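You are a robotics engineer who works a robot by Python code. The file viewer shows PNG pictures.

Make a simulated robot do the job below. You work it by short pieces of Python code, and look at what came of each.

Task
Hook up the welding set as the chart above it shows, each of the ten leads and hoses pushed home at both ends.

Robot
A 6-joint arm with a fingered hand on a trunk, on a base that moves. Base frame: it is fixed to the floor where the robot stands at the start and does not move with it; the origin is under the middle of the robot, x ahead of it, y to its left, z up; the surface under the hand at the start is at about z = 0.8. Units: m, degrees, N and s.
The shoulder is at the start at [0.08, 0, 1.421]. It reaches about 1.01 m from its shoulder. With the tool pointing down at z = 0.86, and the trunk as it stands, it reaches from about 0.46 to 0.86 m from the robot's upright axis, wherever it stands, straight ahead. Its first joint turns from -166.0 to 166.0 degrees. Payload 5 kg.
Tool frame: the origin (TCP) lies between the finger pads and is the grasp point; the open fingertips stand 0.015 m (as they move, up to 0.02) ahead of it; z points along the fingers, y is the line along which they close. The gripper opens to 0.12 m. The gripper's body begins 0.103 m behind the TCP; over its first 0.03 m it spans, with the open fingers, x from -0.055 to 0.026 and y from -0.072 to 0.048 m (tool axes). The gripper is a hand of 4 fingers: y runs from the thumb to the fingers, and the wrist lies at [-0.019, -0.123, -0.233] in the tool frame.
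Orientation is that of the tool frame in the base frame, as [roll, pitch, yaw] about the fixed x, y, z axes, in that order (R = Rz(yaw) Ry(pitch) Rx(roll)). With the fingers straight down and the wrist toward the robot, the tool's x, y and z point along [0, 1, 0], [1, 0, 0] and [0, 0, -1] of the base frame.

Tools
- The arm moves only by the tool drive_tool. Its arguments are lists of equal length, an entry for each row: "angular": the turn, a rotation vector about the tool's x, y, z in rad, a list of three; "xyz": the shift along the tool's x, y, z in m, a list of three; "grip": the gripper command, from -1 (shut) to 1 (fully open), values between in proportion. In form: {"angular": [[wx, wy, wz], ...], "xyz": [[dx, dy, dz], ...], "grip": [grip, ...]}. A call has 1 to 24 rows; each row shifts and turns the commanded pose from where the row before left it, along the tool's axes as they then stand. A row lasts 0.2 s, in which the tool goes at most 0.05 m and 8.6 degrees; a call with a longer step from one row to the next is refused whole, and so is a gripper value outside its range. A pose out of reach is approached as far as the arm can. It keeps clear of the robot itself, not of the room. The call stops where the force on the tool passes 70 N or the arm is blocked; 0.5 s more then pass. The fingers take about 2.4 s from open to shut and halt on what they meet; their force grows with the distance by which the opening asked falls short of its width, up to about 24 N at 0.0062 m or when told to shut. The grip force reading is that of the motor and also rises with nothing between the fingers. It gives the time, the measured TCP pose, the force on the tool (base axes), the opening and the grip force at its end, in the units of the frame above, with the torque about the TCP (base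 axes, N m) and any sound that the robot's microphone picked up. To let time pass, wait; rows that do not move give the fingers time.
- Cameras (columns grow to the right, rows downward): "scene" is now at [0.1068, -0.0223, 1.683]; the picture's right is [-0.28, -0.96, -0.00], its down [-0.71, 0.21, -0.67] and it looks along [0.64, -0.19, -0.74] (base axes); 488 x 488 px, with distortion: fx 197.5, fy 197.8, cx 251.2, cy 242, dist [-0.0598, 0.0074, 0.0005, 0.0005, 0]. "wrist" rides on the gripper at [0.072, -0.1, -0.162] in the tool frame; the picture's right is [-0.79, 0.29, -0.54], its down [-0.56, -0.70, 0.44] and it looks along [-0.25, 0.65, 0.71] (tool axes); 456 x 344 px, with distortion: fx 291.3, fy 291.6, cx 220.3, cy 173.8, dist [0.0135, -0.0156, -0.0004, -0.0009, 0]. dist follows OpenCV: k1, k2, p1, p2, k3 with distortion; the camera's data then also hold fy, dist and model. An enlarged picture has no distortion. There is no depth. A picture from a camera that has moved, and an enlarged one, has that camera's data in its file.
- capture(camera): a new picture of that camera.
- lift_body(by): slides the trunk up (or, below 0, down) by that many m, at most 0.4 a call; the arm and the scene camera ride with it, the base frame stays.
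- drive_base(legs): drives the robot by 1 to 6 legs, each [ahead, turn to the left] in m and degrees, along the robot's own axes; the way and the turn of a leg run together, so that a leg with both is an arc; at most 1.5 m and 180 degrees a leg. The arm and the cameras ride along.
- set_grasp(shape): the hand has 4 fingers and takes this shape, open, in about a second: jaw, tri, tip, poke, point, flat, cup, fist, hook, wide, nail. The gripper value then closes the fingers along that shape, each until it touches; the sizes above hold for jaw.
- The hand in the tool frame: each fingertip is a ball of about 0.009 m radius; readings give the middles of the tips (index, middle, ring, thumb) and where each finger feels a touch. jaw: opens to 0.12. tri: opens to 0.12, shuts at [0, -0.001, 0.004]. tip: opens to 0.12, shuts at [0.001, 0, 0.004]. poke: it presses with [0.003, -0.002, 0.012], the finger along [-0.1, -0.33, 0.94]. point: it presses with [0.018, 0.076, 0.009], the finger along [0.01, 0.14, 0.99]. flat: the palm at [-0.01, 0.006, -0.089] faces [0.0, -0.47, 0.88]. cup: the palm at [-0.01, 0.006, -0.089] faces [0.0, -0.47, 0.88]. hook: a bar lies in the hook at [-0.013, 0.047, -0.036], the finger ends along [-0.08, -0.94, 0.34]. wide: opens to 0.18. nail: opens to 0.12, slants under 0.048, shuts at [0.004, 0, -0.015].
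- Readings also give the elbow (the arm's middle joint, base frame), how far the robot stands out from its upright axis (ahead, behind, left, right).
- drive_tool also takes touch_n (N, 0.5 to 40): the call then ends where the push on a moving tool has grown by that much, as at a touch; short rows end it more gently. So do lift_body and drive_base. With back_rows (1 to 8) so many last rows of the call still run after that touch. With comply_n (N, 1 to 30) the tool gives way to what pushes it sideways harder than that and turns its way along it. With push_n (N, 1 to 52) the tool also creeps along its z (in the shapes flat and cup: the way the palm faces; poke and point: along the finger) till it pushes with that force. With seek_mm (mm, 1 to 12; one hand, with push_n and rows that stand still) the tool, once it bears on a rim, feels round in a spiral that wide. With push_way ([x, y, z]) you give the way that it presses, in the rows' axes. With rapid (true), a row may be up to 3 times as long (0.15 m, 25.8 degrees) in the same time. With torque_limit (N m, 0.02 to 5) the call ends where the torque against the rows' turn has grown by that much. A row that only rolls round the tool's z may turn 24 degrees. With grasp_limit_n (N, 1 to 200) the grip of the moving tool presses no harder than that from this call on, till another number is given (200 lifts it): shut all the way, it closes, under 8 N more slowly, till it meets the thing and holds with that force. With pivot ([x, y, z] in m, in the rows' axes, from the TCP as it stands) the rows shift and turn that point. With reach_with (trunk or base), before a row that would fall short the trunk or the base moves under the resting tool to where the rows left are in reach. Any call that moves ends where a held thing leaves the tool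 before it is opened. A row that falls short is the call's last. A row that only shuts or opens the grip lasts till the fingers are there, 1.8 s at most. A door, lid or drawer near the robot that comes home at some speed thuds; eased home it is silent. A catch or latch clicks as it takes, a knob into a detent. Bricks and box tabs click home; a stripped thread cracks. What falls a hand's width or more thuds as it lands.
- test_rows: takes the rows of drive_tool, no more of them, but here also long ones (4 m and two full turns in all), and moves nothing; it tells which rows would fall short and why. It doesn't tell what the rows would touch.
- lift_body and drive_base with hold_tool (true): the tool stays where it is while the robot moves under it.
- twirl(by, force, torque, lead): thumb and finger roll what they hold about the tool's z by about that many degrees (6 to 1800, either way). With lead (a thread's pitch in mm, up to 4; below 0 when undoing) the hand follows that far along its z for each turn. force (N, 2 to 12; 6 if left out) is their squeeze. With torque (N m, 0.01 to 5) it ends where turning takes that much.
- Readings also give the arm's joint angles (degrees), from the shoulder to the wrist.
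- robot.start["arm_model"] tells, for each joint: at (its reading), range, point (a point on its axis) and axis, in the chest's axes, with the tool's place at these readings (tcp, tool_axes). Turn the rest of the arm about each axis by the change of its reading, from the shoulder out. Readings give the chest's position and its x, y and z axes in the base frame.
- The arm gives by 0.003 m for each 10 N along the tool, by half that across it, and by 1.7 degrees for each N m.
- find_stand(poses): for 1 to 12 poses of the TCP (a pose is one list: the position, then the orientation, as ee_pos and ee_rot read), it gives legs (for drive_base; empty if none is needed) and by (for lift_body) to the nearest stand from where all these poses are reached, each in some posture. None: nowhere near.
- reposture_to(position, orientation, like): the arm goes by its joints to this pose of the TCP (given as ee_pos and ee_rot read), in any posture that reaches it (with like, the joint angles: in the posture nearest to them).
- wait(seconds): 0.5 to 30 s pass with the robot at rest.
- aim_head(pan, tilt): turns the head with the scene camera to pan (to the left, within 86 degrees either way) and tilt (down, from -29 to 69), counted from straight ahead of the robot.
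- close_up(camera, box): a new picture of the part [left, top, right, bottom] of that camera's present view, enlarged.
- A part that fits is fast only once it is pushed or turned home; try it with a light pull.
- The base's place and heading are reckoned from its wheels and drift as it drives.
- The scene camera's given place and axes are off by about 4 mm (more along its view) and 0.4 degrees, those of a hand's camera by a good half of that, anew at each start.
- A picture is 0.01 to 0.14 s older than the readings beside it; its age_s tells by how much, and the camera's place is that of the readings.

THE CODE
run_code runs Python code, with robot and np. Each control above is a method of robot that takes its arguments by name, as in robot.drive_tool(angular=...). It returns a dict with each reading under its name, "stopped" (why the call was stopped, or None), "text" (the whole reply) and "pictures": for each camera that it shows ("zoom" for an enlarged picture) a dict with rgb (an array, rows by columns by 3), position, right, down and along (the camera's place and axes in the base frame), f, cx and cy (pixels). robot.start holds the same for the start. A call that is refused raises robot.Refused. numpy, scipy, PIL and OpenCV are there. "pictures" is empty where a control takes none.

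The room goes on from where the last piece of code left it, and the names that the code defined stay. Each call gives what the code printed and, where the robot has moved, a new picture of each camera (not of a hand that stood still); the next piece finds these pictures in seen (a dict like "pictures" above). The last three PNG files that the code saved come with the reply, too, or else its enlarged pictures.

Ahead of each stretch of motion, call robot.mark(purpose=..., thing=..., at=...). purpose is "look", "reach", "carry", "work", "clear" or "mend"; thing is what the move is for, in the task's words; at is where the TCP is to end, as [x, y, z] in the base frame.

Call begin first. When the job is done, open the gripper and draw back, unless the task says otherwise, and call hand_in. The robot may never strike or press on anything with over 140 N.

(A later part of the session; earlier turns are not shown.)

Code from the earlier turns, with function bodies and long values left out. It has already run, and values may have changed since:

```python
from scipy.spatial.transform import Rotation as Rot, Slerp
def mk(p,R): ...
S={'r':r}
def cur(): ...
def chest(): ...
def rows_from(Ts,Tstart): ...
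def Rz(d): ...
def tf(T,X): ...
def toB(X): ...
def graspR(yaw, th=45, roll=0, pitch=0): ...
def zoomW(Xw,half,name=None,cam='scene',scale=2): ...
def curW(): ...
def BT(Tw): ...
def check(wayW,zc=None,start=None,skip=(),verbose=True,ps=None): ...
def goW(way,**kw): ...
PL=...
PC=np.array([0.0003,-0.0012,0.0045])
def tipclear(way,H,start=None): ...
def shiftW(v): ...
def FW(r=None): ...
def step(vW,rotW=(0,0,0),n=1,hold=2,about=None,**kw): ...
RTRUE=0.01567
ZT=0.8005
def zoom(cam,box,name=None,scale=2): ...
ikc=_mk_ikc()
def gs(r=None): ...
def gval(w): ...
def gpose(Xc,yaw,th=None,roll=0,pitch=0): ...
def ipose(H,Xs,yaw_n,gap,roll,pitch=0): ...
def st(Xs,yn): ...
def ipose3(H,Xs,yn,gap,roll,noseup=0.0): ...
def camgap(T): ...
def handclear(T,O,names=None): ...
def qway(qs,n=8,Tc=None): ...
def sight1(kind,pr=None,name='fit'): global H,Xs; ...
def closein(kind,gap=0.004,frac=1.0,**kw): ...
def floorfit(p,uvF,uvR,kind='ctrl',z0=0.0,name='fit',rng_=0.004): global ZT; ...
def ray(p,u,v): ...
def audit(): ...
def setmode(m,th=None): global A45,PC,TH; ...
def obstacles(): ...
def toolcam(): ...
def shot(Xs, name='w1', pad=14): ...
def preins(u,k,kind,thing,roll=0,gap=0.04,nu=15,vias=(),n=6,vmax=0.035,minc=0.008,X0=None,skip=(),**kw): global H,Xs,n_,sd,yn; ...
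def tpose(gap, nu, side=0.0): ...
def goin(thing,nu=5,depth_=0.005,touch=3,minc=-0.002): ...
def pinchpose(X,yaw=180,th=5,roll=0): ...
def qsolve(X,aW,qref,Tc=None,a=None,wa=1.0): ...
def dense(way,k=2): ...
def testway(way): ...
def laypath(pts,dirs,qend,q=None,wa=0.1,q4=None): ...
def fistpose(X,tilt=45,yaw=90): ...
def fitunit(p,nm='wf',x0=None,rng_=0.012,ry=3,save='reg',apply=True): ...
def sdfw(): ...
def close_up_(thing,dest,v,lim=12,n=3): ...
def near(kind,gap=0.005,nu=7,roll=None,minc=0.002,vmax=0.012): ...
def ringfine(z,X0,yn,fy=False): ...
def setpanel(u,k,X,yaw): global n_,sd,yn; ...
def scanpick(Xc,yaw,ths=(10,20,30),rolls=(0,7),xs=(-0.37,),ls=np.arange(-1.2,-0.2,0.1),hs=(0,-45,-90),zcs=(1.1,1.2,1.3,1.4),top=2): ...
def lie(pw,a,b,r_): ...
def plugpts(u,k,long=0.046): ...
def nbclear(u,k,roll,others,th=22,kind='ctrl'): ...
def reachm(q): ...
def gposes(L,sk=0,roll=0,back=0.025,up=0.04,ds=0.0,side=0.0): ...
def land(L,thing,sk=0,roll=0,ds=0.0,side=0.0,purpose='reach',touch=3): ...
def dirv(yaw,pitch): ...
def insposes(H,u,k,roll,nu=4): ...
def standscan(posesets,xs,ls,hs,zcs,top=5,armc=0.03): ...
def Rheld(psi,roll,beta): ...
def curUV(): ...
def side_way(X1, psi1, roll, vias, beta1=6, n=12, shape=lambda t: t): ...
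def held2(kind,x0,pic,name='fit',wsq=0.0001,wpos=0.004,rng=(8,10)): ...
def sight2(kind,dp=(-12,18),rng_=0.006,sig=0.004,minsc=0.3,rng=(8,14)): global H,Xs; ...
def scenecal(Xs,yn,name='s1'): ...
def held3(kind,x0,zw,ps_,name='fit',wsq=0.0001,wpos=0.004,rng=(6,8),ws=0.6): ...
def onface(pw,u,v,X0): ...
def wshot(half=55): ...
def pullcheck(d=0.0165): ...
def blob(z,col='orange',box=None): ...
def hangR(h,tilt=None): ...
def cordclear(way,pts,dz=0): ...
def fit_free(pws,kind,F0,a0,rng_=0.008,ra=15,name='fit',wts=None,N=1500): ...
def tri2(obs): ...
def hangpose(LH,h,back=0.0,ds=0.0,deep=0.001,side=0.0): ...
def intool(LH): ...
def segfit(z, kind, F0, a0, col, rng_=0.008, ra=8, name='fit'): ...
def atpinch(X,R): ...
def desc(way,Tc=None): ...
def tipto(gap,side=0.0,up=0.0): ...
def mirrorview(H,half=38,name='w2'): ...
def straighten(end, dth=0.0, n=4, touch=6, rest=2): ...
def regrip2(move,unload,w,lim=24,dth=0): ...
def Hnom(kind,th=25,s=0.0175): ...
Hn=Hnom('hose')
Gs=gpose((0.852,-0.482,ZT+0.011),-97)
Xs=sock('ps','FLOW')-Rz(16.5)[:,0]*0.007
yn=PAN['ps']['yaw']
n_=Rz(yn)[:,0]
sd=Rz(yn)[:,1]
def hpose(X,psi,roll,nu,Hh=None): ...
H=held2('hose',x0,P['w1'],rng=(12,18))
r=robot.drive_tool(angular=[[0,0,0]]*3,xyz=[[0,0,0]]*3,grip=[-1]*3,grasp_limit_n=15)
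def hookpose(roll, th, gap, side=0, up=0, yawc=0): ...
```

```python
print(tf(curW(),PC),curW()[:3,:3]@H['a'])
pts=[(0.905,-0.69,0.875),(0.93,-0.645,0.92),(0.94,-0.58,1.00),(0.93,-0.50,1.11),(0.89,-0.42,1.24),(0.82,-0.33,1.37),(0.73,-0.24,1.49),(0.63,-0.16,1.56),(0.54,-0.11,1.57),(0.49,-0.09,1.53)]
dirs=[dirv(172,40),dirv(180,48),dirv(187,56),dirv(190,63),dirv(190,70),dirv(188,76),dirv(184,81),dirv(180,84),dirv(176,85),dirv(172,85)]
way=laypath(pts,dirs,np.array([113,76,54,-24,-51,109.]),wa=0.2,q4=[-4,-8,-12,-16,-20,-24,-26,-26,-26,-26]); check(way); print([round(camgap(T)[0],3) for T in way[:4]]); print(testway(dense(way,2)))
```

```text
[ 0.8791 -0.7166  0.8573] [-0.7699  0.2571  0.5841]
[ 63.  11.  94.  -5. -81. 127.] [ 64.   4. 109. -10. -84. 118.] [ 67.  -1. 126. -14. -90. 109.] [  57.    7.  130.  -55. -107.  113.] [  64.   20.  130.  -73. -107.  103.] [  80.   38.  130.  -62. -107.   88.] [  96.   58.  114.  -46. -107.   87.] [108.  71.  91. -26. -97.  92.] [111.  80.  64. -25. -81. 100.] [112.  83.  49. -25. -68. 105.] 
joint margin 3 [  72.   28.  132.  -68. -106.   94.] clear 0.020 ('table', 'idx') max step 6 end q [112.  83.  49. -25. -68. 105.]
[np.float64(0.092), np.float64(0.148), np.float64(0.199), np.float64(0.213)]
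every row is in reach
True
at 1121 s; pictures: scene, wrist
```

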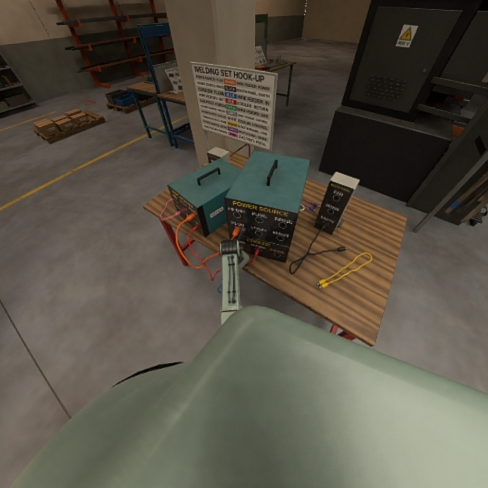

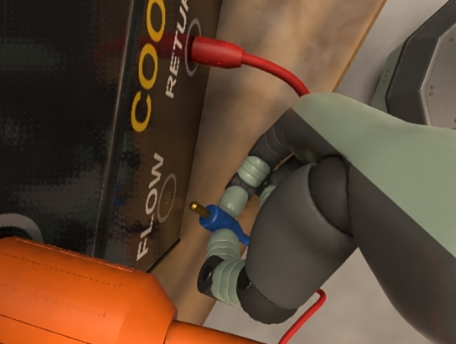

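```python
pts=[(0.905,-0.69,0.875),(0.93,-0.645,0.92),(0.935,-0.58,1.00),(0.915,-0.50,1.12),(0.88,-0.42,1.27),(0.84,-0.33,1.43),(0.77,-0.24,1.56),(0.66,-0.16,1.60),(0.56,-0.11,1.58),(0.50,-0.09,1.53)]
dirs=[dirv(172,40),dirv(180,48),dirv(187,55),dirv(192,62),dirv(195,70),dirv(195,78),dirv(190,85),dirv(180,88),dirv(176,88),dirv(172,88)]
way=laypath(pts,dirs,np.array([113,76,54,-24,-51,109.]),wa=0.15,q4=[-4,-8,-12,-16,-20,-24,-26,-26,-26,-26]); ck=check(way); desc(way)
if ck[0]>2 and ck[1]>0.01 and testway(dense(way,2)):
    robot.mark(purpose='mend',thing='blue hose',at=toB(Gs[:3,3]).tolist())
    r=goW(way[:9],vmax=0.028,wmax=6,quiet=True); print(r['stopped'],r['time_s']); gs()
    z=zoomW((0.70,-0.35,0.9),75,'z1')
```

```text
[ 63.  11.  94.  -6. -81. 127.] [ 64.   4. 109. -10. -84. 118.] [ 68.   0. 125. -14. -91. 108.] [  60.    9.  130.  -52. -107.  109.] [  64.   24.  130.  -74. -107.   98.] [  77.   44.  130.  -71. -107.   83.] [  93.   63.  117.  -56. -107.   84.] [ 108.   72.   96.  -26. -100.   92.] [111.  77.  72. -25. -82. 100.] [112.  79.  56. -25. -69. 105.] 
joint margin 3 [  70.   33.  132.  -73. -107.   90.] clear 0.020 ('table', 'idx') max step 5 end q [112.  79.  56. -25. -69. 105.]
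  pinch [ 0.91 -0.69  0.87] nose yaw 172 up 40 U up -29 [63, 11, 94, -6, -81, 127]
  pinch [ 0.93 -0.65  0.92] nose yaw 180 up 48 U up -28 [64, 4, 109, -10, -84, 118]
  pinch [ 0.94 -0.58  1.  ] nose yaw -174 up 56 U up -26 [68, 0, 126, -14, -91, 108]
  pinch [ 0.91 -0.5   1.12] nose yaw -164 up 65 U up -25 [60, 9, 130, -52, -107, 109]
  pinch [ 0.88 -0.42  1.27] nose yaw -147 up 73 U up -13 [64, 24, 130, -74, -107, 98]
  pinch [ 0.84 -0.33  1.43] nose yaw -139 up 80 U up -6 [77, 44, 130, -71, -107, 83]
  pinch [ 0.77 -0.24  1.56] nose yaw -119 up 86 U up -1 [93, 63, 117, -56, -107, 84]
  pinch [ 0.66 -0.16  1.6 ] nose yaw -174 up 88 U up -2 [108, 72, 96, -26, -100, 92]
  pinch [ 0.56 -0.11  1.58] nose yaw 178 up 88 U up -2 [111, 77, 72, -25, -82, 100]
  pinch [ 0.5  -0.09  1.53] nose yaw 174 up 88 U up -2 [112, 79, 56, -25, -69, 105]
every row is in reach
None 1132.9
  grip 1132.9 0.0076 14.6 [0.0075, 0.0109, -0.0149] [0.0023, -0.0175, -0.0174] ([0.0048, 0.0049, -0.0141], [0.0029, -0.0102, -0.017])
at 1133 s; pictures: scene, wrist, z1.png
```

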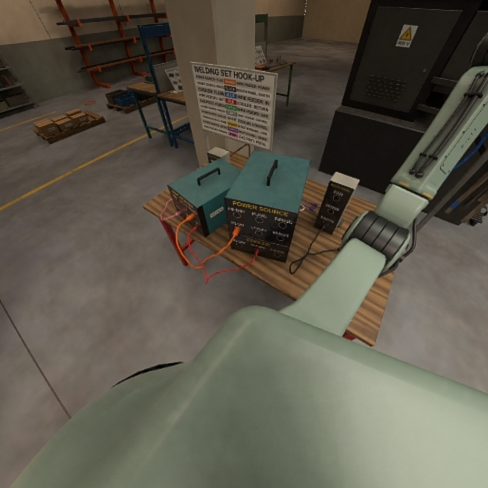

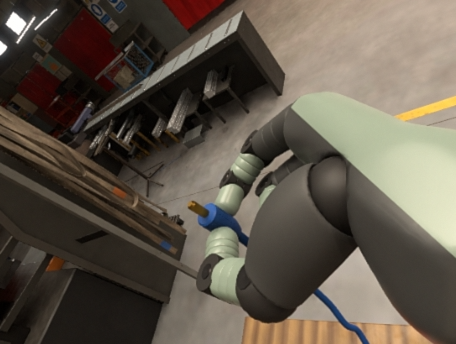

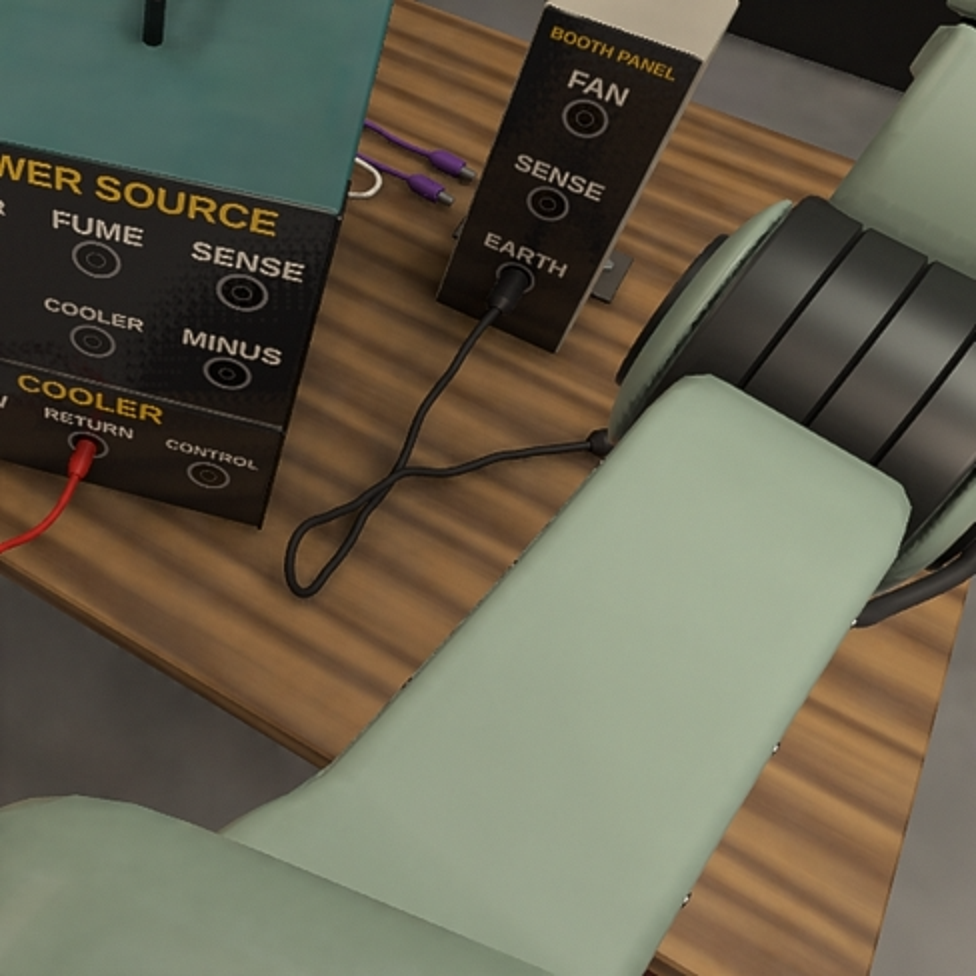

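```python
H=held2('hose',H['x'],zoom('wrist',[150,150,310,270]),rng=(10,18)); print('th_eff',TH-H['x'][4])
setmode('nail',33); Gs=gpose((0.85,-0.50,ZT+0.011),-140); setmode('nail',26); Ci=np.linalg.inv(S['WB']@chest()); qG=ikc(Ci@Gs); print(qG.round(0),handclear(Gs,obstacles()),Gs[:3,:3]@H['a'])
pts=[(0.66,-0.17,1.60),(0.77,-0.25,1.57),(0.85,-0.34,1.46),(0.895,-0.42,1.30),(0.91,-0.47,1.14),(0.90,-0.485,1.00),(0.875,-0.492,0.90)]
dirs=[dirv(180,88),dirv(200,86),dirv(215,80),dirv(218,73),dirv(220,66),dirv(222,58),dirv(225,50)]
way=laypath(pts,dirs,qG,wa=0.15); T1=Gs.copy(); T1[2,3]+=0.022; way.append(T1); ck=check(way+[Gs]); desc(way); print(testway(dense(way,2)))
```

```text
held2 [-0.8 -2.3 19.1 -3.8 44. ] score 0.79 tip [ 0.0369 -0.0057 -0.0239] next [(0.79, -4, 44), (0.79, -4, 44), (0.79, -4, 44), (0.79, -4, 44), (0.79, -4, 44)]
th_eff -18.017313950233984
[ 74.   1.  90. -36. -56.  99.] {'table': 0.002} [-0.4378 -0.4548  0.7756]
[106.  72.  97. -31. -98.  88.] [  93.   64.  118.  -53. -107.   77.] [  75.   49.  130.  -74. -107.   73.] [  62.   26.  130.  -82. -106.   89.] [ 59.   7. 129. -64. -99. 101.] [ 63.  -2. 119. -51. -85. 105.] [ 68.  -1. 105. -43. -74. 101.] 
joint margin 3 [  69.   37.  132.  -79. -106.   79.] clear 0.003 ('table', 'idx') max step 5 end q [ 74.   1.  90. -36. -56.  99.]
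  pinch [ 0.66 -0.17  1.6 ] nose yaw -179 up 89 U up -1 [106, 72, 97, -31, -98, 88]
  pinch [ 0.77 -0.25  1.57] nose yaw -121 up 87 U up -1 [93, 64, 118, -53, -107, 77]
  pinch [ 0.85 -0.34  1.46] nose yaw -142 up 80 U up -7 [75, 49, 130, -74, -107, 73]
  pinch [ 0.89 -0.42  1.3 ] nose yaw -142 up 73 U up -12 [62, 26, 130, -82, -106, 89]
  pinch [ 0.91 -0.47  1.14] nose yaw -139 up 66 U up -21 [59, 7, 129, -64, -99, 101]
  pinch [ 0.9  -0.48  1.  ] nose yaw -138 up 58 U up -30 [63, -2, 119, -51, -85, 105]
  pinch [ 0.87 -0.49  0.9 ] nose yaw -135 up 50 U up -39 [68, -1, 105, -43, -74, 101]
  pinch [ 0.85 -0.5   0.83] nose yaw -134 up 51 U up -39 [74, 0, 94, -34, -59, 97]
every row is in reach
True
at 1138 s; pictures: scene, wrist, fit.png
```

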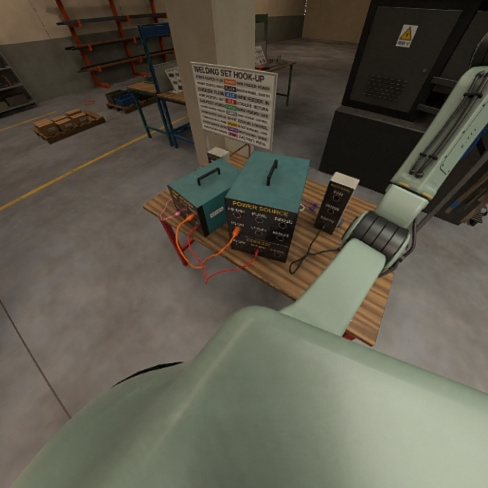

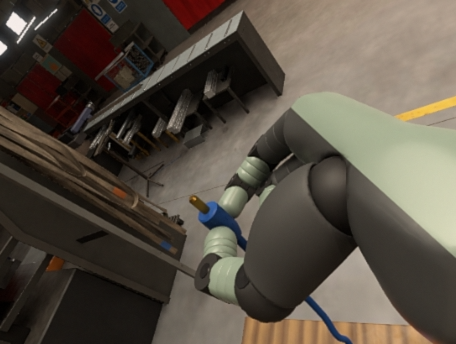

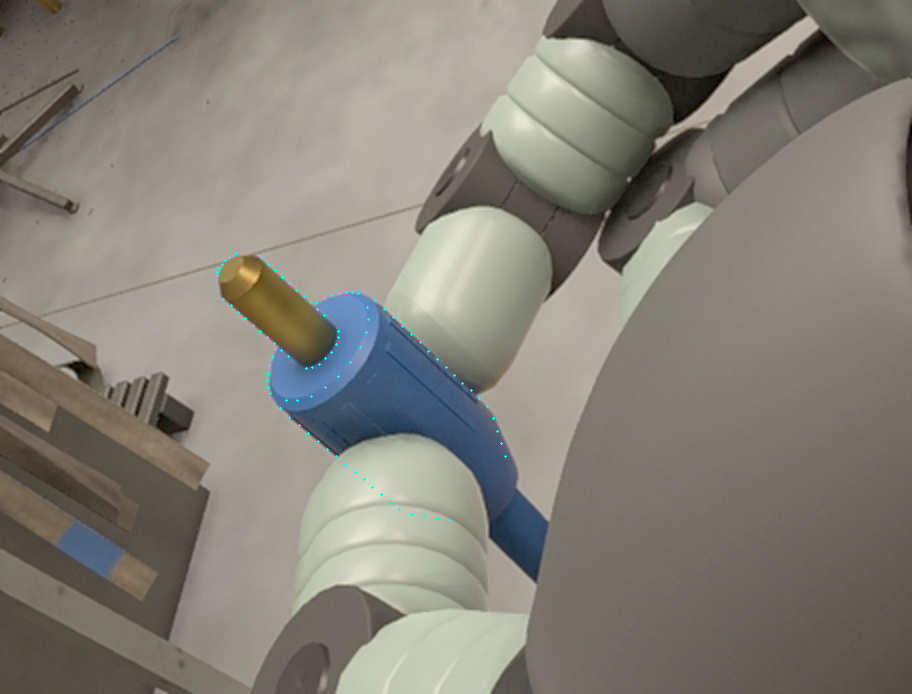

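```python
pts=[(0.66,-0.17,1.61),(0.78,-0.28,1.60),(0.88,-0.43,1.56),(0.935,-0.53,1.44),(0.935,-0.54,1.29),(0.92,-0.515,1.14),(0.90,-0.495,1.00),(0.875,-0.492,0.90)]
dirs=[dirv(180,88),dirv(200,86),dirv(215,83),dirv(218,78),dirv(220,72),dirv(221,66),dirv(222,58),dirv(225,50)]
way=laypath(pts,dirs,qG,wa=0.15); way.append(T1); ck=check(way+[Gs]); print([tf(T,PC).round(2).tolist() for T in way])
if ck[0]>2 and ck[1]>0.001 and testway(dense(way,2)):
    r=goW(way,vmax=0.028,wmax=6,quiet=True); print(r['stopped'],r['time_s']); gs()
    z=zoomW((0.85,-0.5,0.8),60,'z1')
    H=held2('hose',H['x'],zoom('wrist',[150,150,310,270]),rng=(10,25)); print('th_eff',TH-H['x'][4])
```

```text
[106.  73.  96. -31. -98.  87.] [  88.   68.  115.  -60. -107.   76.] [  62.   63.  124.  -83. -107.   68.] [  47.   46.  130.  -89. -107.   75.] [  47.   25.  130.  -81. -107.   90.] [  54.    8.  128.  -63. -101.  101.] [ 62.  -1. 118. -51. -86. 105.] [ 68.  -1. 105. -43. -74. 101.] 
joint margin 4 [  47.   35.  131.  -85. -107.   81.] clear 0.003 ('table', 'idx') max step 5 end q [ 74.   1.  90. -36. -56.  99.]
[[0.66, -0.17, 1.61], [0.78, -0.28, 1.6], [0.88, -0.43, 1.56], [0.93, -0.53, 1.44], [0.93, -0.54, 1.29], [0.92, -0.51, 1.14], [0.9, -0.49, 1.0], [0.87, -0.49, 0.9], [0.85, -0.5, 0.83]]
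every row is in reach
None 1150.4
  grip 1150.4 0.0069 14.8 [0.0041, 0.0102, -0.0152] [0.0023, -0.0175, -0.0174] ([0.0042, 0.0051, -0.0152], [0.0014, -0.0104, -0.0155])
held2 [-0.8 -1.8 18.7 -6.2 28.2] score 0.79 tip [ 0.0364 -0.0071 -0.0149] next [(0.79, -6, 28), (0.79, -6, 28), (0.79, -6, 28), (0.79, -6, 28), (0.79, -6, 28)]
th_eff -2.2392381968880954
at 1151 s; pictures: scene, wrist, z1.png, fit.png
```

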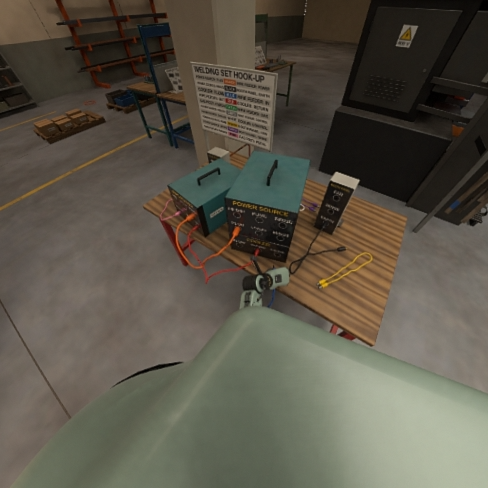

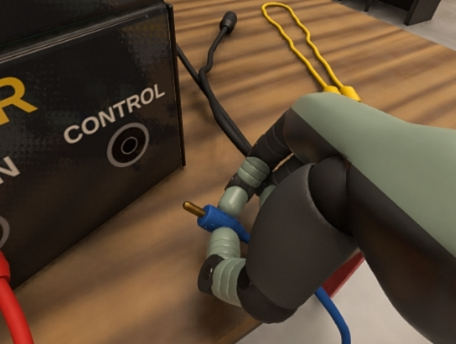

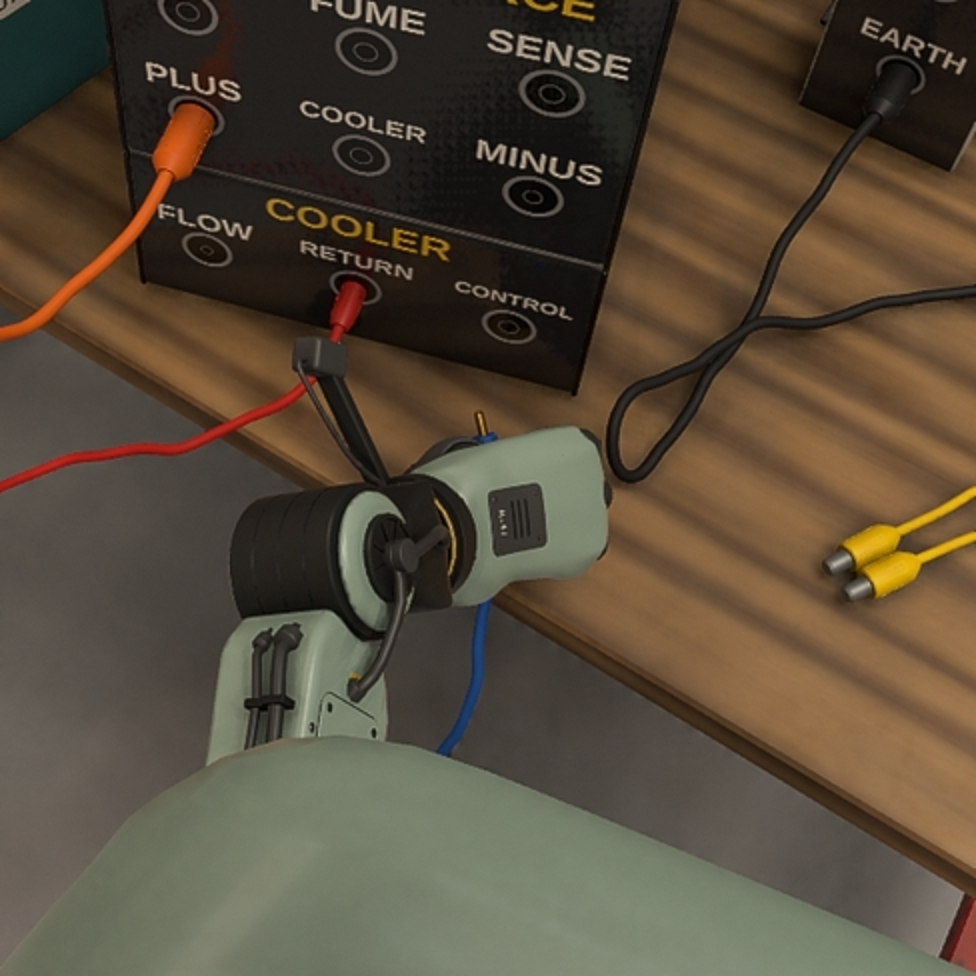

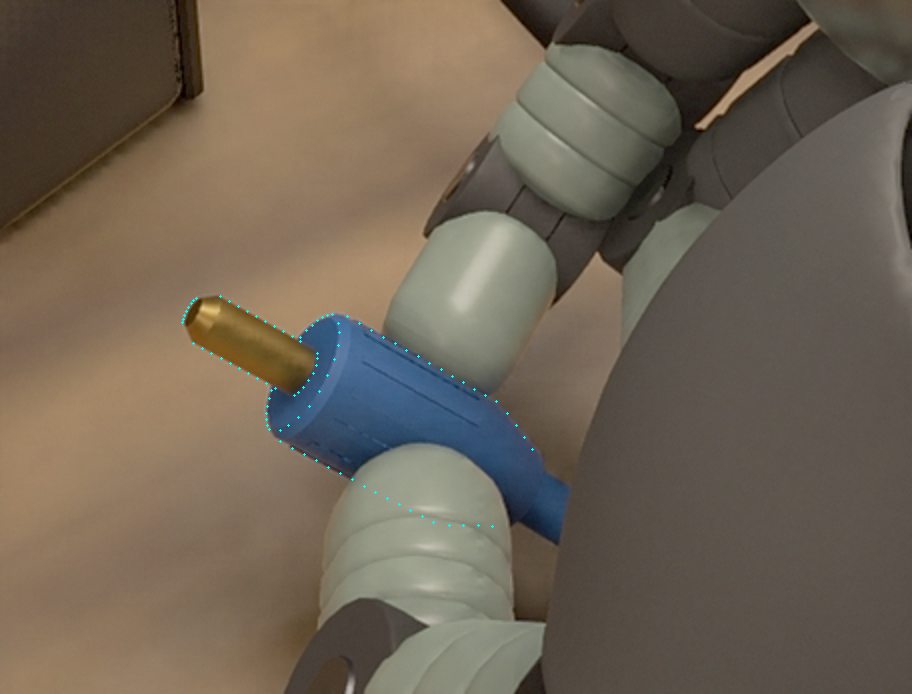

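```python
R=curW()[:3,:3]; v=R.T@np.array([-0.0008,-0.0006,-0.005])
r=robot.drive_tool(angular=[[0,0,0]]*6,xyz=[v.tolist()]*6,grip=[-1]*6,touch_n=7); S['r']=r; print(r['stopped'] and r['stopped'][:30],tf(curW(),PC)); gs(); FW(); print(r['touch'])
H=held2('hose',H['x']-[0,0,0,0,15],zoom('wrist',[150,150,310,270]),rng=(10,18)); print('th_eff',TH-H['x'][4])
```

```text
stopped in row 6: the force on [ 0.849  -0.4994  0.8107]
  grip 1155.5 0.0066 14.8 [0.0052, 0.0098, -0.0149] [0.0017, -0.0168, -0.017] ([0.0056, 0.0046, -0.0142], [0.0019, -0.0111, -0.0154])
  F W [-0.8 -0.6  2.1] T W [ 0.013 -0.039 -0.05 ] tips [0.0052, 0.0098, -0.0149] [0.0017, -0.0168, -0.017]
[[0.0056, 0.0046, -0.0142], None, None, [0.0019, -0.0111, -0.0154]]
held2 [ 0.5  0.1 17.5 -2.2 -1.3] score 0.81 tip [ 0.0327 -0.004  -0.    ] next [(0.81, -2, -1), (0.81, -2, -1), (0.77, -6, 5), (0.77, -6, 5), (0.77, -6, 5)]
th_eff 27.290200592910605
at 1156 s; pictures: scene, wrist, fit.png
```

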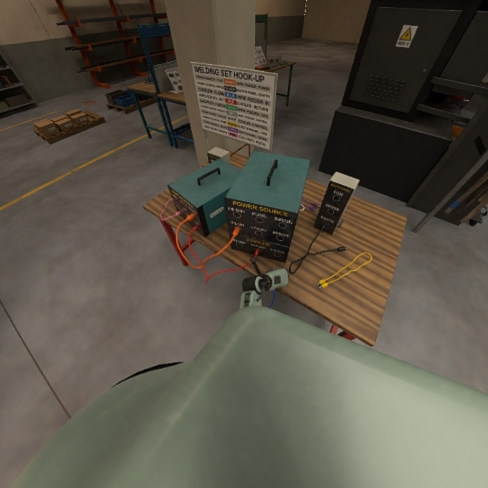

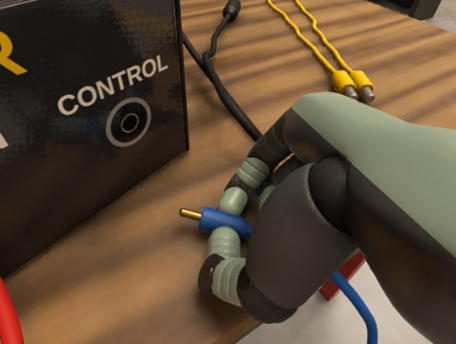

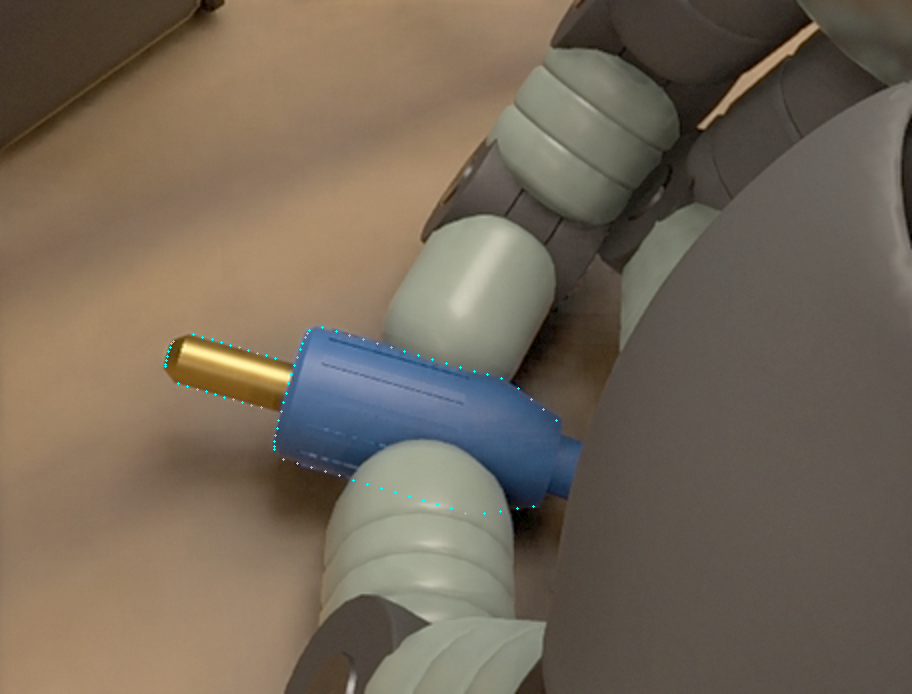

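```python
S['roll']=57; Tg=ipose3(H,Xs,yn,0.012,57,3)
way=[hpose((0.856,-0.503,0.833),-141,22,8),hpose((0.868,-0.511,0.856),-144,46,8),hpose((0.885,-0.532,0.885),-148,64,6),hpose((0.90,-0.58,0.912),-152,68,4),hpose((0.902,-0.64,0.912),-158,66,4),hpose((0.897,-0.69,0.888),-162,61,4),hpose((0.888,-0.707,0.864),-163,58,3),Tg]
ck=check(way); tipclear(way,H); print(camgap(Tg)); print([handclear(T,obstacles()) for T in way])
if ck[0]>5 and ck[1]>0 and testway(dense(way,2)):
    robot.mark(purpose='carry',thing='blue hose',at=toB(ipose(H,Xs,yn,-0.015,57)[:3,3]).tolist())
    r=goW(way,vmax=0.02,wmax=7,quiet=True,grasp_limit_n=17); print(r['stopped'],r['time_s']); gs(); FW()
    t=sight2('hose',rng_=0.004,sig=0.003,rng=(12,25))
```

```text
joint margin 25 [ 90.   8. 100.  29. -90. 105.] clear 0.004 ('table', 'idx') max step 6 end q [ 67.  15.  85.   7. -74. 131.]
tip clear 0.014 ps 39 / 40
(np.float64(0.05655588830178843), np.float64(1.0332164284681251))
[{'table': 0.008}, {'table': 0.015}, {}, {}, {}, {}, {'table': 0.017, 'plug ps RETURN': 0.023}, {'table': 0.009, 'plug ps RETURN': 0.014}]
every row is in reach
None 1163.1
  grip 1163.1 0.0066 7.5 [0.0073, 0.0114, -0.014] [0.0017, -0.0168, -0.017] ([0.0043, 0.0043, -0.0151], [0.0043, -0.0113, -0.0173])
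  F W [ 0.9  0.2 -0.4] T W [-0.01   0.053  0.01 ] tips [0.0073, 0.0114, -0.014] [0.0017, -0.0168, -0.017]
ring [ 0.8352 -0.7228  0.8588] shift (out,side,up) mm [-0.  -0.6  1.6] score 0.96
ringfine [ 0.8351 -0.7231  0.8584] shift (out,side,up) [-0.2 -0.2 -0.4] yaw 16.7 n 120 rms 0.20
held2 [  0.1  -1.1  18.3 -15.9  23.6] score 0.78 tip [ 0.0362 -0.0125 -0.0137] next [(0.78, -16, 24), (0.69, 7, -16), (0.69, 7, -16), (0.69, 7, -15), (0.69, 8, -16)]
  th_eff 2
tip gap/side/up mm [13.2  6.8 12. ] axis side/up deg [14.2 26.5]
at 1163 s; pictures: scene, wrist, fit.png
```

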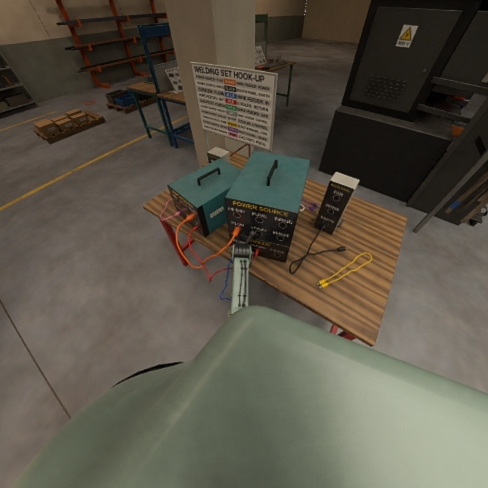

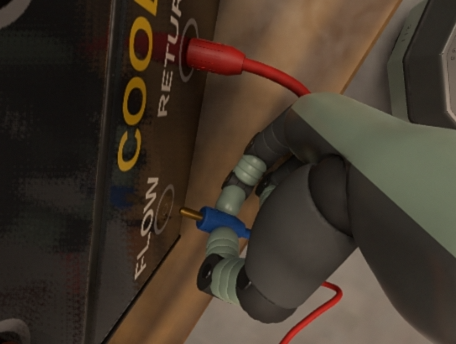

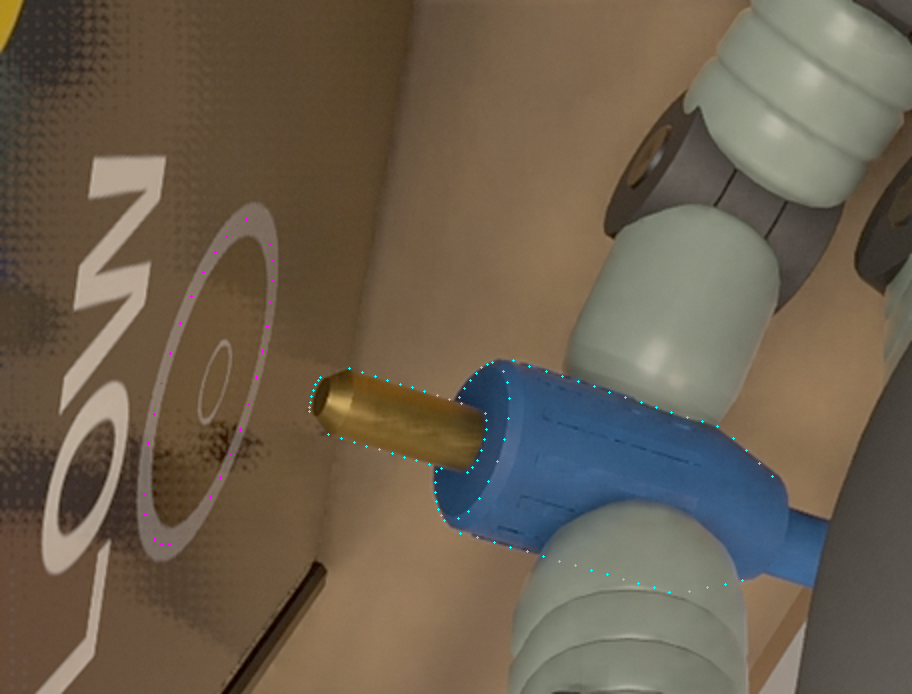

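```python
T=tipto(0.003,0.0003,0.0005); print(handclear(T,obstacles()),camgap(T))
ang,xyz=rows_from([BT(T)],cur()); v=np.array(xyz[0])
r=robot.drive_tool(angular=[[0,0,0]]*5,xyz=[(v/3).tolist()]*3+[[0,0,0]]*2,grip=[-1]*5,touch_n=3); S['r']=r; print(r['stopped'],r['touch']); gs(); FW()
t=sight2('hose',rng_=0.003,sig=0.003,rng=(5,8))
```

```text
{'table': -0.004, 'ps': 0.024, 'plug ps RETURN': 0.009} (np.float64(0.04385476112458278), np.float64(1.0201662041701802))
None [[0.0041, 0.0051, -0.0147], None, None, [0.0046, -0.0115, -0.0162]]
  grip 1166.9 0.0084 7.1 [0.005, 0.0121, -0.0151] [0.0019, -0.018, -0.0161] ([0.0041, 0.0051, -0.0147], [0.0046, -0.0115, -0.0162])
  F W [ 1.2 -0.1 -1. ] T W [ 0.048  0.018 -0.01 ] tips [0.005, 0.0121, -0.0151] [0.0019, -0.018, -0.0161]
ring [ 0.8353 -0.7226  0.8584] shift (out,side,up) mm [0.3 0.5 0.1] score 0.92
ringfine [ 0.8352 -0.723   0.8577] shift (out,side,up) [-0.2 -0.4 -0.7] yaw 16.7 n 119 rms 0.22
held2 [  0.1  -1.6  17.6 -11.4  27.4] score 0.69 tip [ 0.0363 -0.0095 -0.0146] next [(0.69, -11, 27), (0.69, -11, 27), (0.69, -11, 27), (0.69, -11, 27), (0.69, -11, 27)]
  th_eff -1
tip gap/side/up mm [ 5.2  3.3 -0.6] axis side/up deg [20.1 24.7]
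at 1167 s; pictures: scene, wrist, fit.png
```

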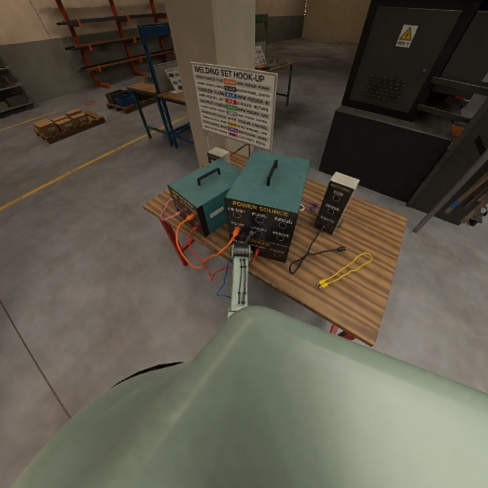

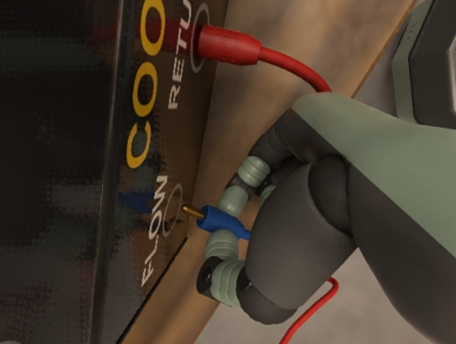

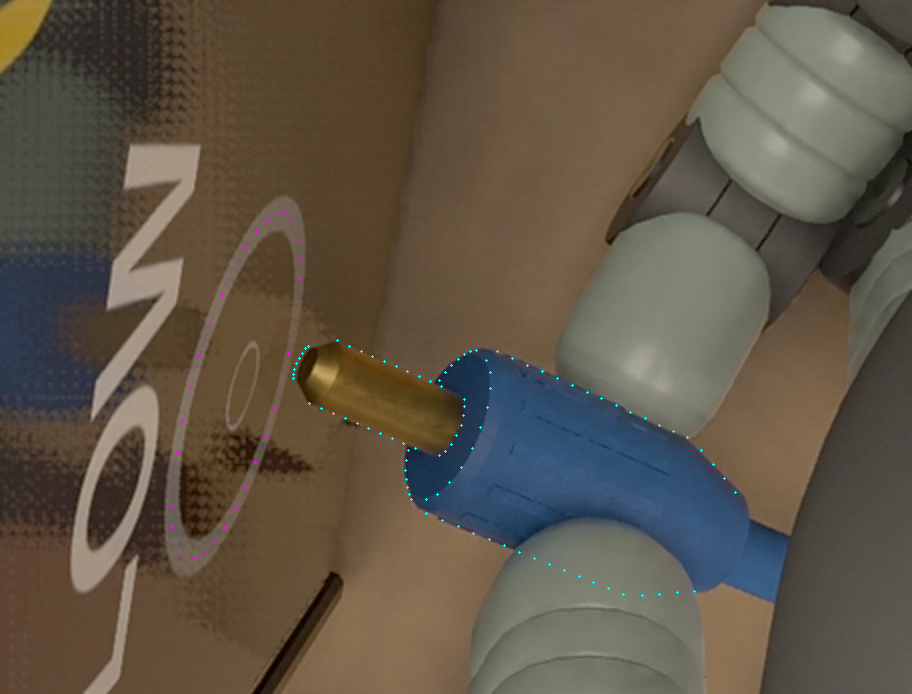

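```python
Tw=curW(); t=Rz(-yn)@(tf(Tw,H['tip'])-Xs); M=Tw[:3,:3].T@Rz(yn)
p1=np.array([0.003,0.0002,0.0002]); p2=np.array([-0.0035,0.0009,0.0010])
rows=[M@(p1-t),np.zeros(3),M@(p2-p1)/3,M@(p2-p1)/3,M@(p2-p1)/3,np.zeros(3),np.zeros(3)]
r=robot.drive_tool(angular=[[0,0,0]]*7,xyz=[v.tolist() for v in rows],grip=[-1]*7,touch_n=2.5); S['r']=r; print(r['stopped']); st(Xs,yn); gs()
z=shot(Xs); H1=held2('hose',H['x'],z,rng=(6,10)); Tw=curW(); print((Rz(-yn)@(tf(Tw,H1['tip'])-Xs)*1000).round(1))
```

```text
None
  F(out,side,up) [ 0.9 -0.6 -1. ] M [0.043 0.018 0.009] pinch [ 24.6 -10.5 -13.3] camgap 0.036 heard None
  grip 1171.4 0.0077 8.5 [0.005, 0.0121, -0.0151] [0.0017, -0.0181, -0.016] ([0.003, 0.0064, -0.0142], [0.0023, -0.0105, -0.0158])
held2 [ -0.8  -0.9  19.2 -13.2  31. ] score 0.67 tip [ 0.0359 -0.0106 -0.017 ] next [(0.67, -13, 31), (0.67, -14, 33), (0.67, -14, 33), (0.67, -14, 33), (0.67, -14, 33)]
[-1.9  3.   3.1]
at 1172 s; pictures: scene, wrist, fit.png
```

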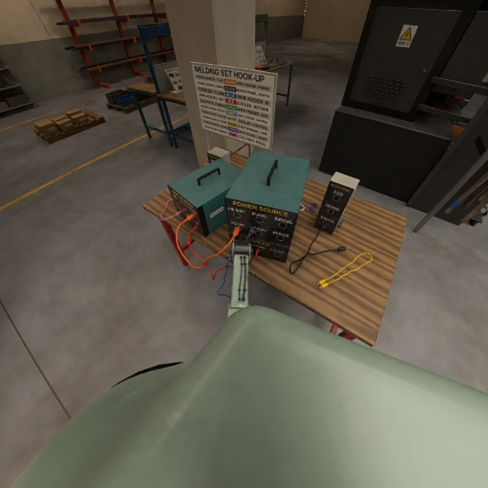

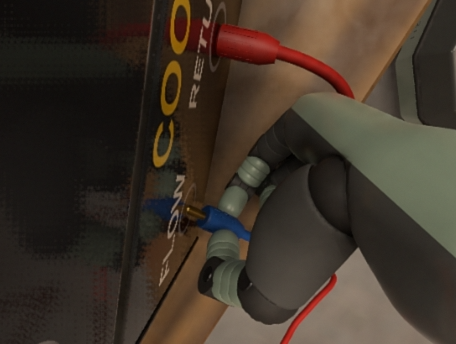

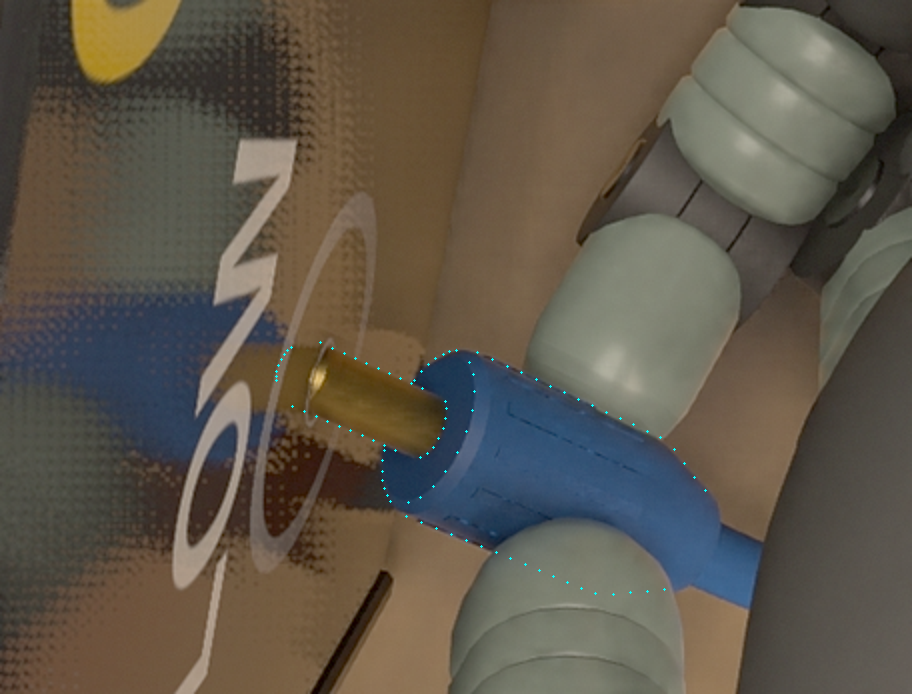

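```python
robot.mark(purpose='work',thing='blue hose plug',at=toB(ipose(Hn,Xs,yn,-0.015,52)[:3,3]).tolist())
r=straighten((25.5,0.5,0.5),dth=0,n=5,touch=7)
z=shot(Xs); H1=held2('hose',np.array([0,0,18,-4,0.]),z,rng=(8,14)); Tw=curW(); print((Rz(-yn)@(tf(Tw,H1['tip'])-Xs)*1000).round(1),np.degrees(np.arcsin((Rz(-yn)@Tw[:3,:3]@H1['a'])[1:])))
```

```text
{'table': 0.011, 'ps': 0.017, 'plug ps RETURN': -0.002}
None
  F(out,side,up) [ 2.3 -0.3 -1.1] M [ 0.012  0.064 -0.001] pinch [25.2 -0.5  0.9] camgap 0.037 heard None
  grip 1173.7 0.0076 17.0 [0.0055, 0.0117, -0.0143] [0.0012, -0.0174, -0.0171] ([0.0039, 0.0058, -0.014], [0.0028, -0.0104, -0.0157])
held2 [-0.8  0.1 18.8  3.2 14.3] score 0.44 tip [ 0.0364 -0.0012 -0.0081] next [(0.44, 3, 14), (0.44, 3, 14), (0.44, 3, 14), (0.44, 3, 14), (0.44, 3, 14)]
[-6.6 11.7  3.3] [18.5947  5.492 ]
at 1174 s; pictures: scene, wrist, fit.png
```

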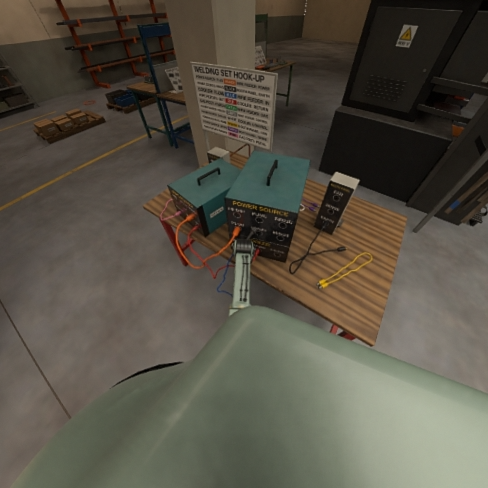

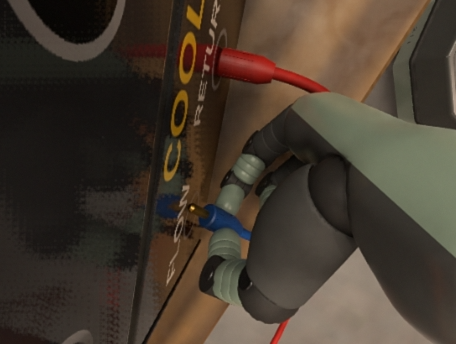

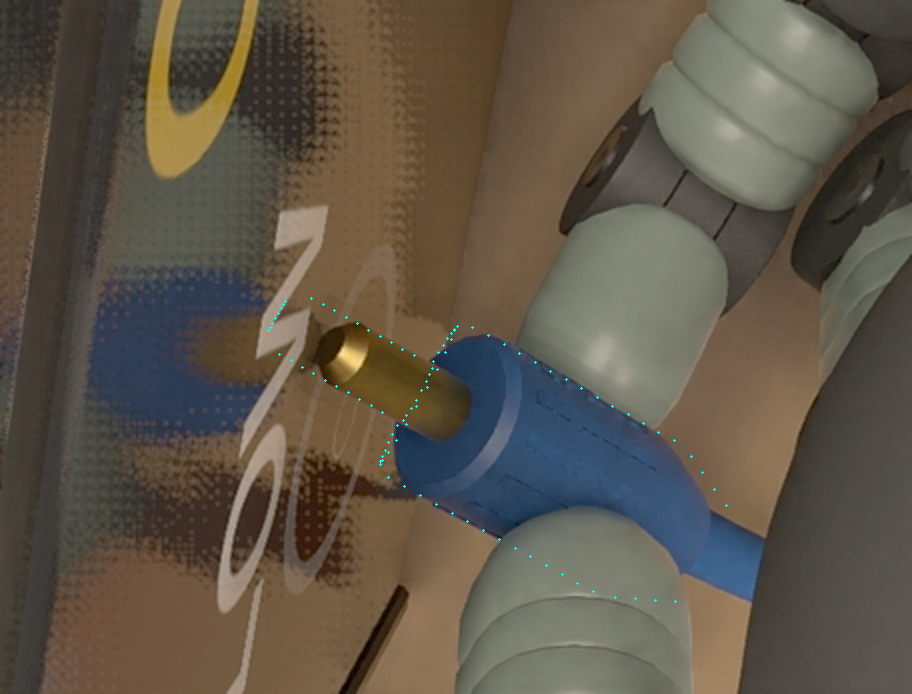

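```python
H27=Hnom('hose',27); H27['a']=np.array([np.cos(np.radians(27)),-0.04,np.sin(np.radians(27))]); H27['a']/=np.linalg.norm(H27['a'])
T0_=shiftW(n_*0.014+[0,0,0.006])
way=[T0_]+[hpose(X,p,ro,nu,H27) for X,p,ro,nu in [((0.895,-0.69,0.888),-162,58,6),((0.90,-0.64,0.908),-158,52,8),((0.895,-0.58,0.905),-152,40,8),((0.878,-0.53,0.875),-145,20,8),((0.857,-0.505,0.84),-141,4,7)]]
setmode('nail',33); Gs=gpose((0.85,-0.50,ZT+0.0145),-140); setmode('nail',26); T1=Gs.copy(); T1[2,3]+=0.010
way+=[T1,Gs]; ck=check(way[1:],start=way[0])
if ck[0]>5 and ck[1]>0.002 and testway(dense(way,2)):
    robot.mark(purpose='mend',thing='blue hose',at=toB(Gs[:3,3]).tolist())
    r=goW(way,vmax=0.022,wmax=7,quiet=True); print(r['stopped'],r['time_s'],tf(curW(),PC)); gs(); FW()
    H=held2('hose',np.array([0,0,18,-4,5.]),zoom('wrist',[150,150,310,270]),rng=(10,18)); print('th_eff',TH-H['x'][4])
```

```text
joint margin 28 [ 75.   5. 107.  -4. -85. 109.] clear 0.007 ('table', 'idx') max step 5 end q [ 74.   1.  90. -36. -57.  99.]
every row is in reach
None 1179.9 [ 0.8488 -0.5053  0.8165]
  grip 1179.9 0.0062 17.3 [0.0059, 0.0092, -0.0148] [0.003, -0.0155, -0.017] ([0.0065, 0.006, -0.0144], [0.0032, -0.009, -0.0164])
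  F W [ 0.7 -0.7  1.9] T W [ 0.013 -0.039 -0.13 ] tips [0.0059, 0.0092, -0.0148] [0.003, -0.0155, -0.017]
held2 [-0.2 -0.6 18.9  3.6 15.9] score 0.83 tip [ 0.0381  0.0004 -0.0088] next [(0.83, 4, 16), (0.83, 4, 16), (0.83, 4, 16), (0.83, 4, 16), (0.83, 4, 16)]
th_eff 10.0914294939769
at 1180 s; pictures: scene, wrist, fit.png
```

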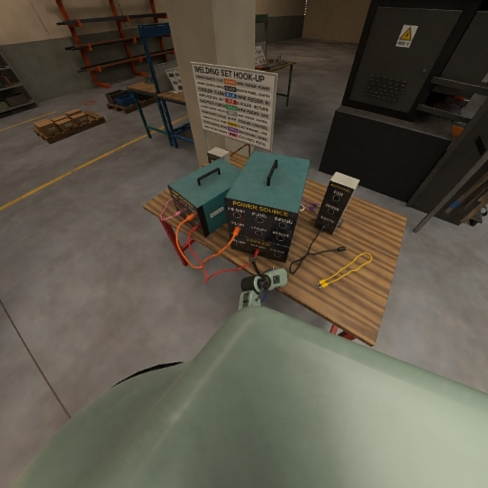

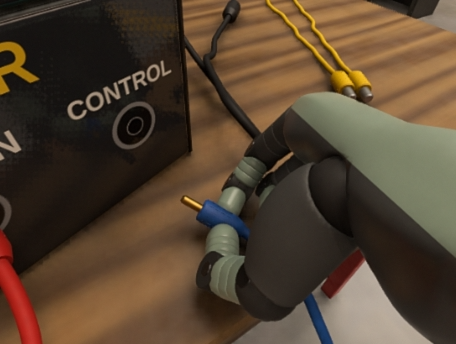

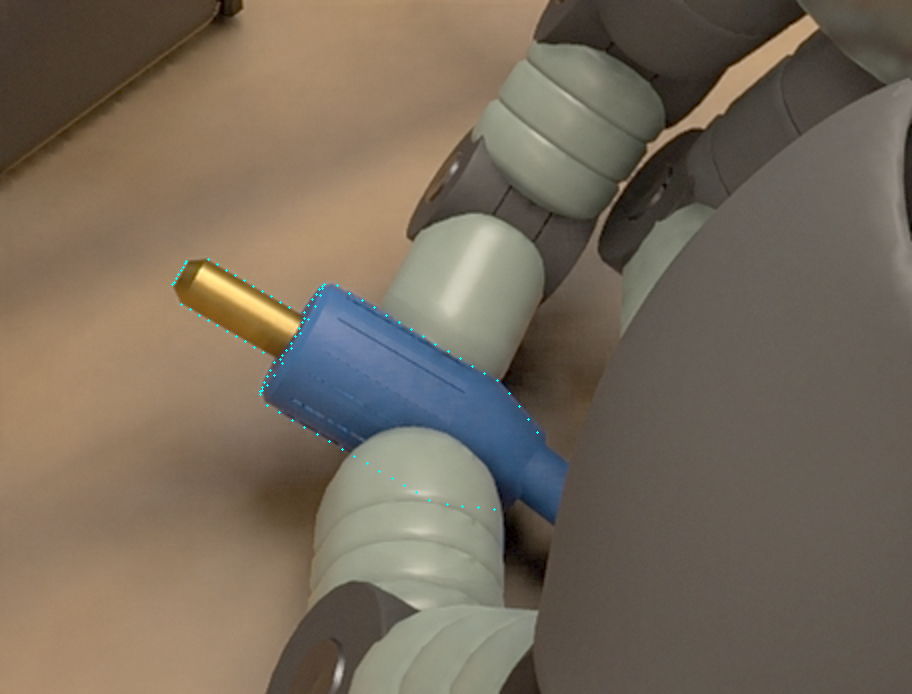

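```python
r=step([0,0,-0.0052],n=2,hold=2); gs(); print(tf(curW(),PC))
H=held2('hose',np.array([0,0,18.5,0,3.]),zoom('wrist',[150,150,310,270]),rng=(8,12)); print('th_eff',TH-H['x'][4])
z=zoomW((0.95,-0.62,0.72),45,'z1')
```

```text
None 1183.4 TCP W [ 0.8445 -0.5048  0.796 ] {}
  F W [ 1.1 -1.   1.6] T W [ 0.069 -0.015 -0.09 ] tips [0.0062, 0.0104, -0.0143] [0.0023, -0.0156, -0.0171]
  grip 1183.4 0.005 16.8 [0.0062, 0.0104, -0.0143] [0.0023, -0.0156, -0.0171] ([0.0075, 0.0061, -0.0131], [0.0026, -0.0089, -0.0171])
[ 0.8494 -0.502   0.8113]
held2 [-0.4  0.1 18.3  1.6  4. ] score 0.80 tip [ 0.0359 -0.0009 -0.0027] next [(0.8, 1, 4), (0.79, -1, 9), (0.79, -1, 9), (0.79, -1, 9), (0.79, -1, 9)]
th_eff 21.997039695195646
at 1186 s; pictures: scene, wrist, fit.png, z1.png
```

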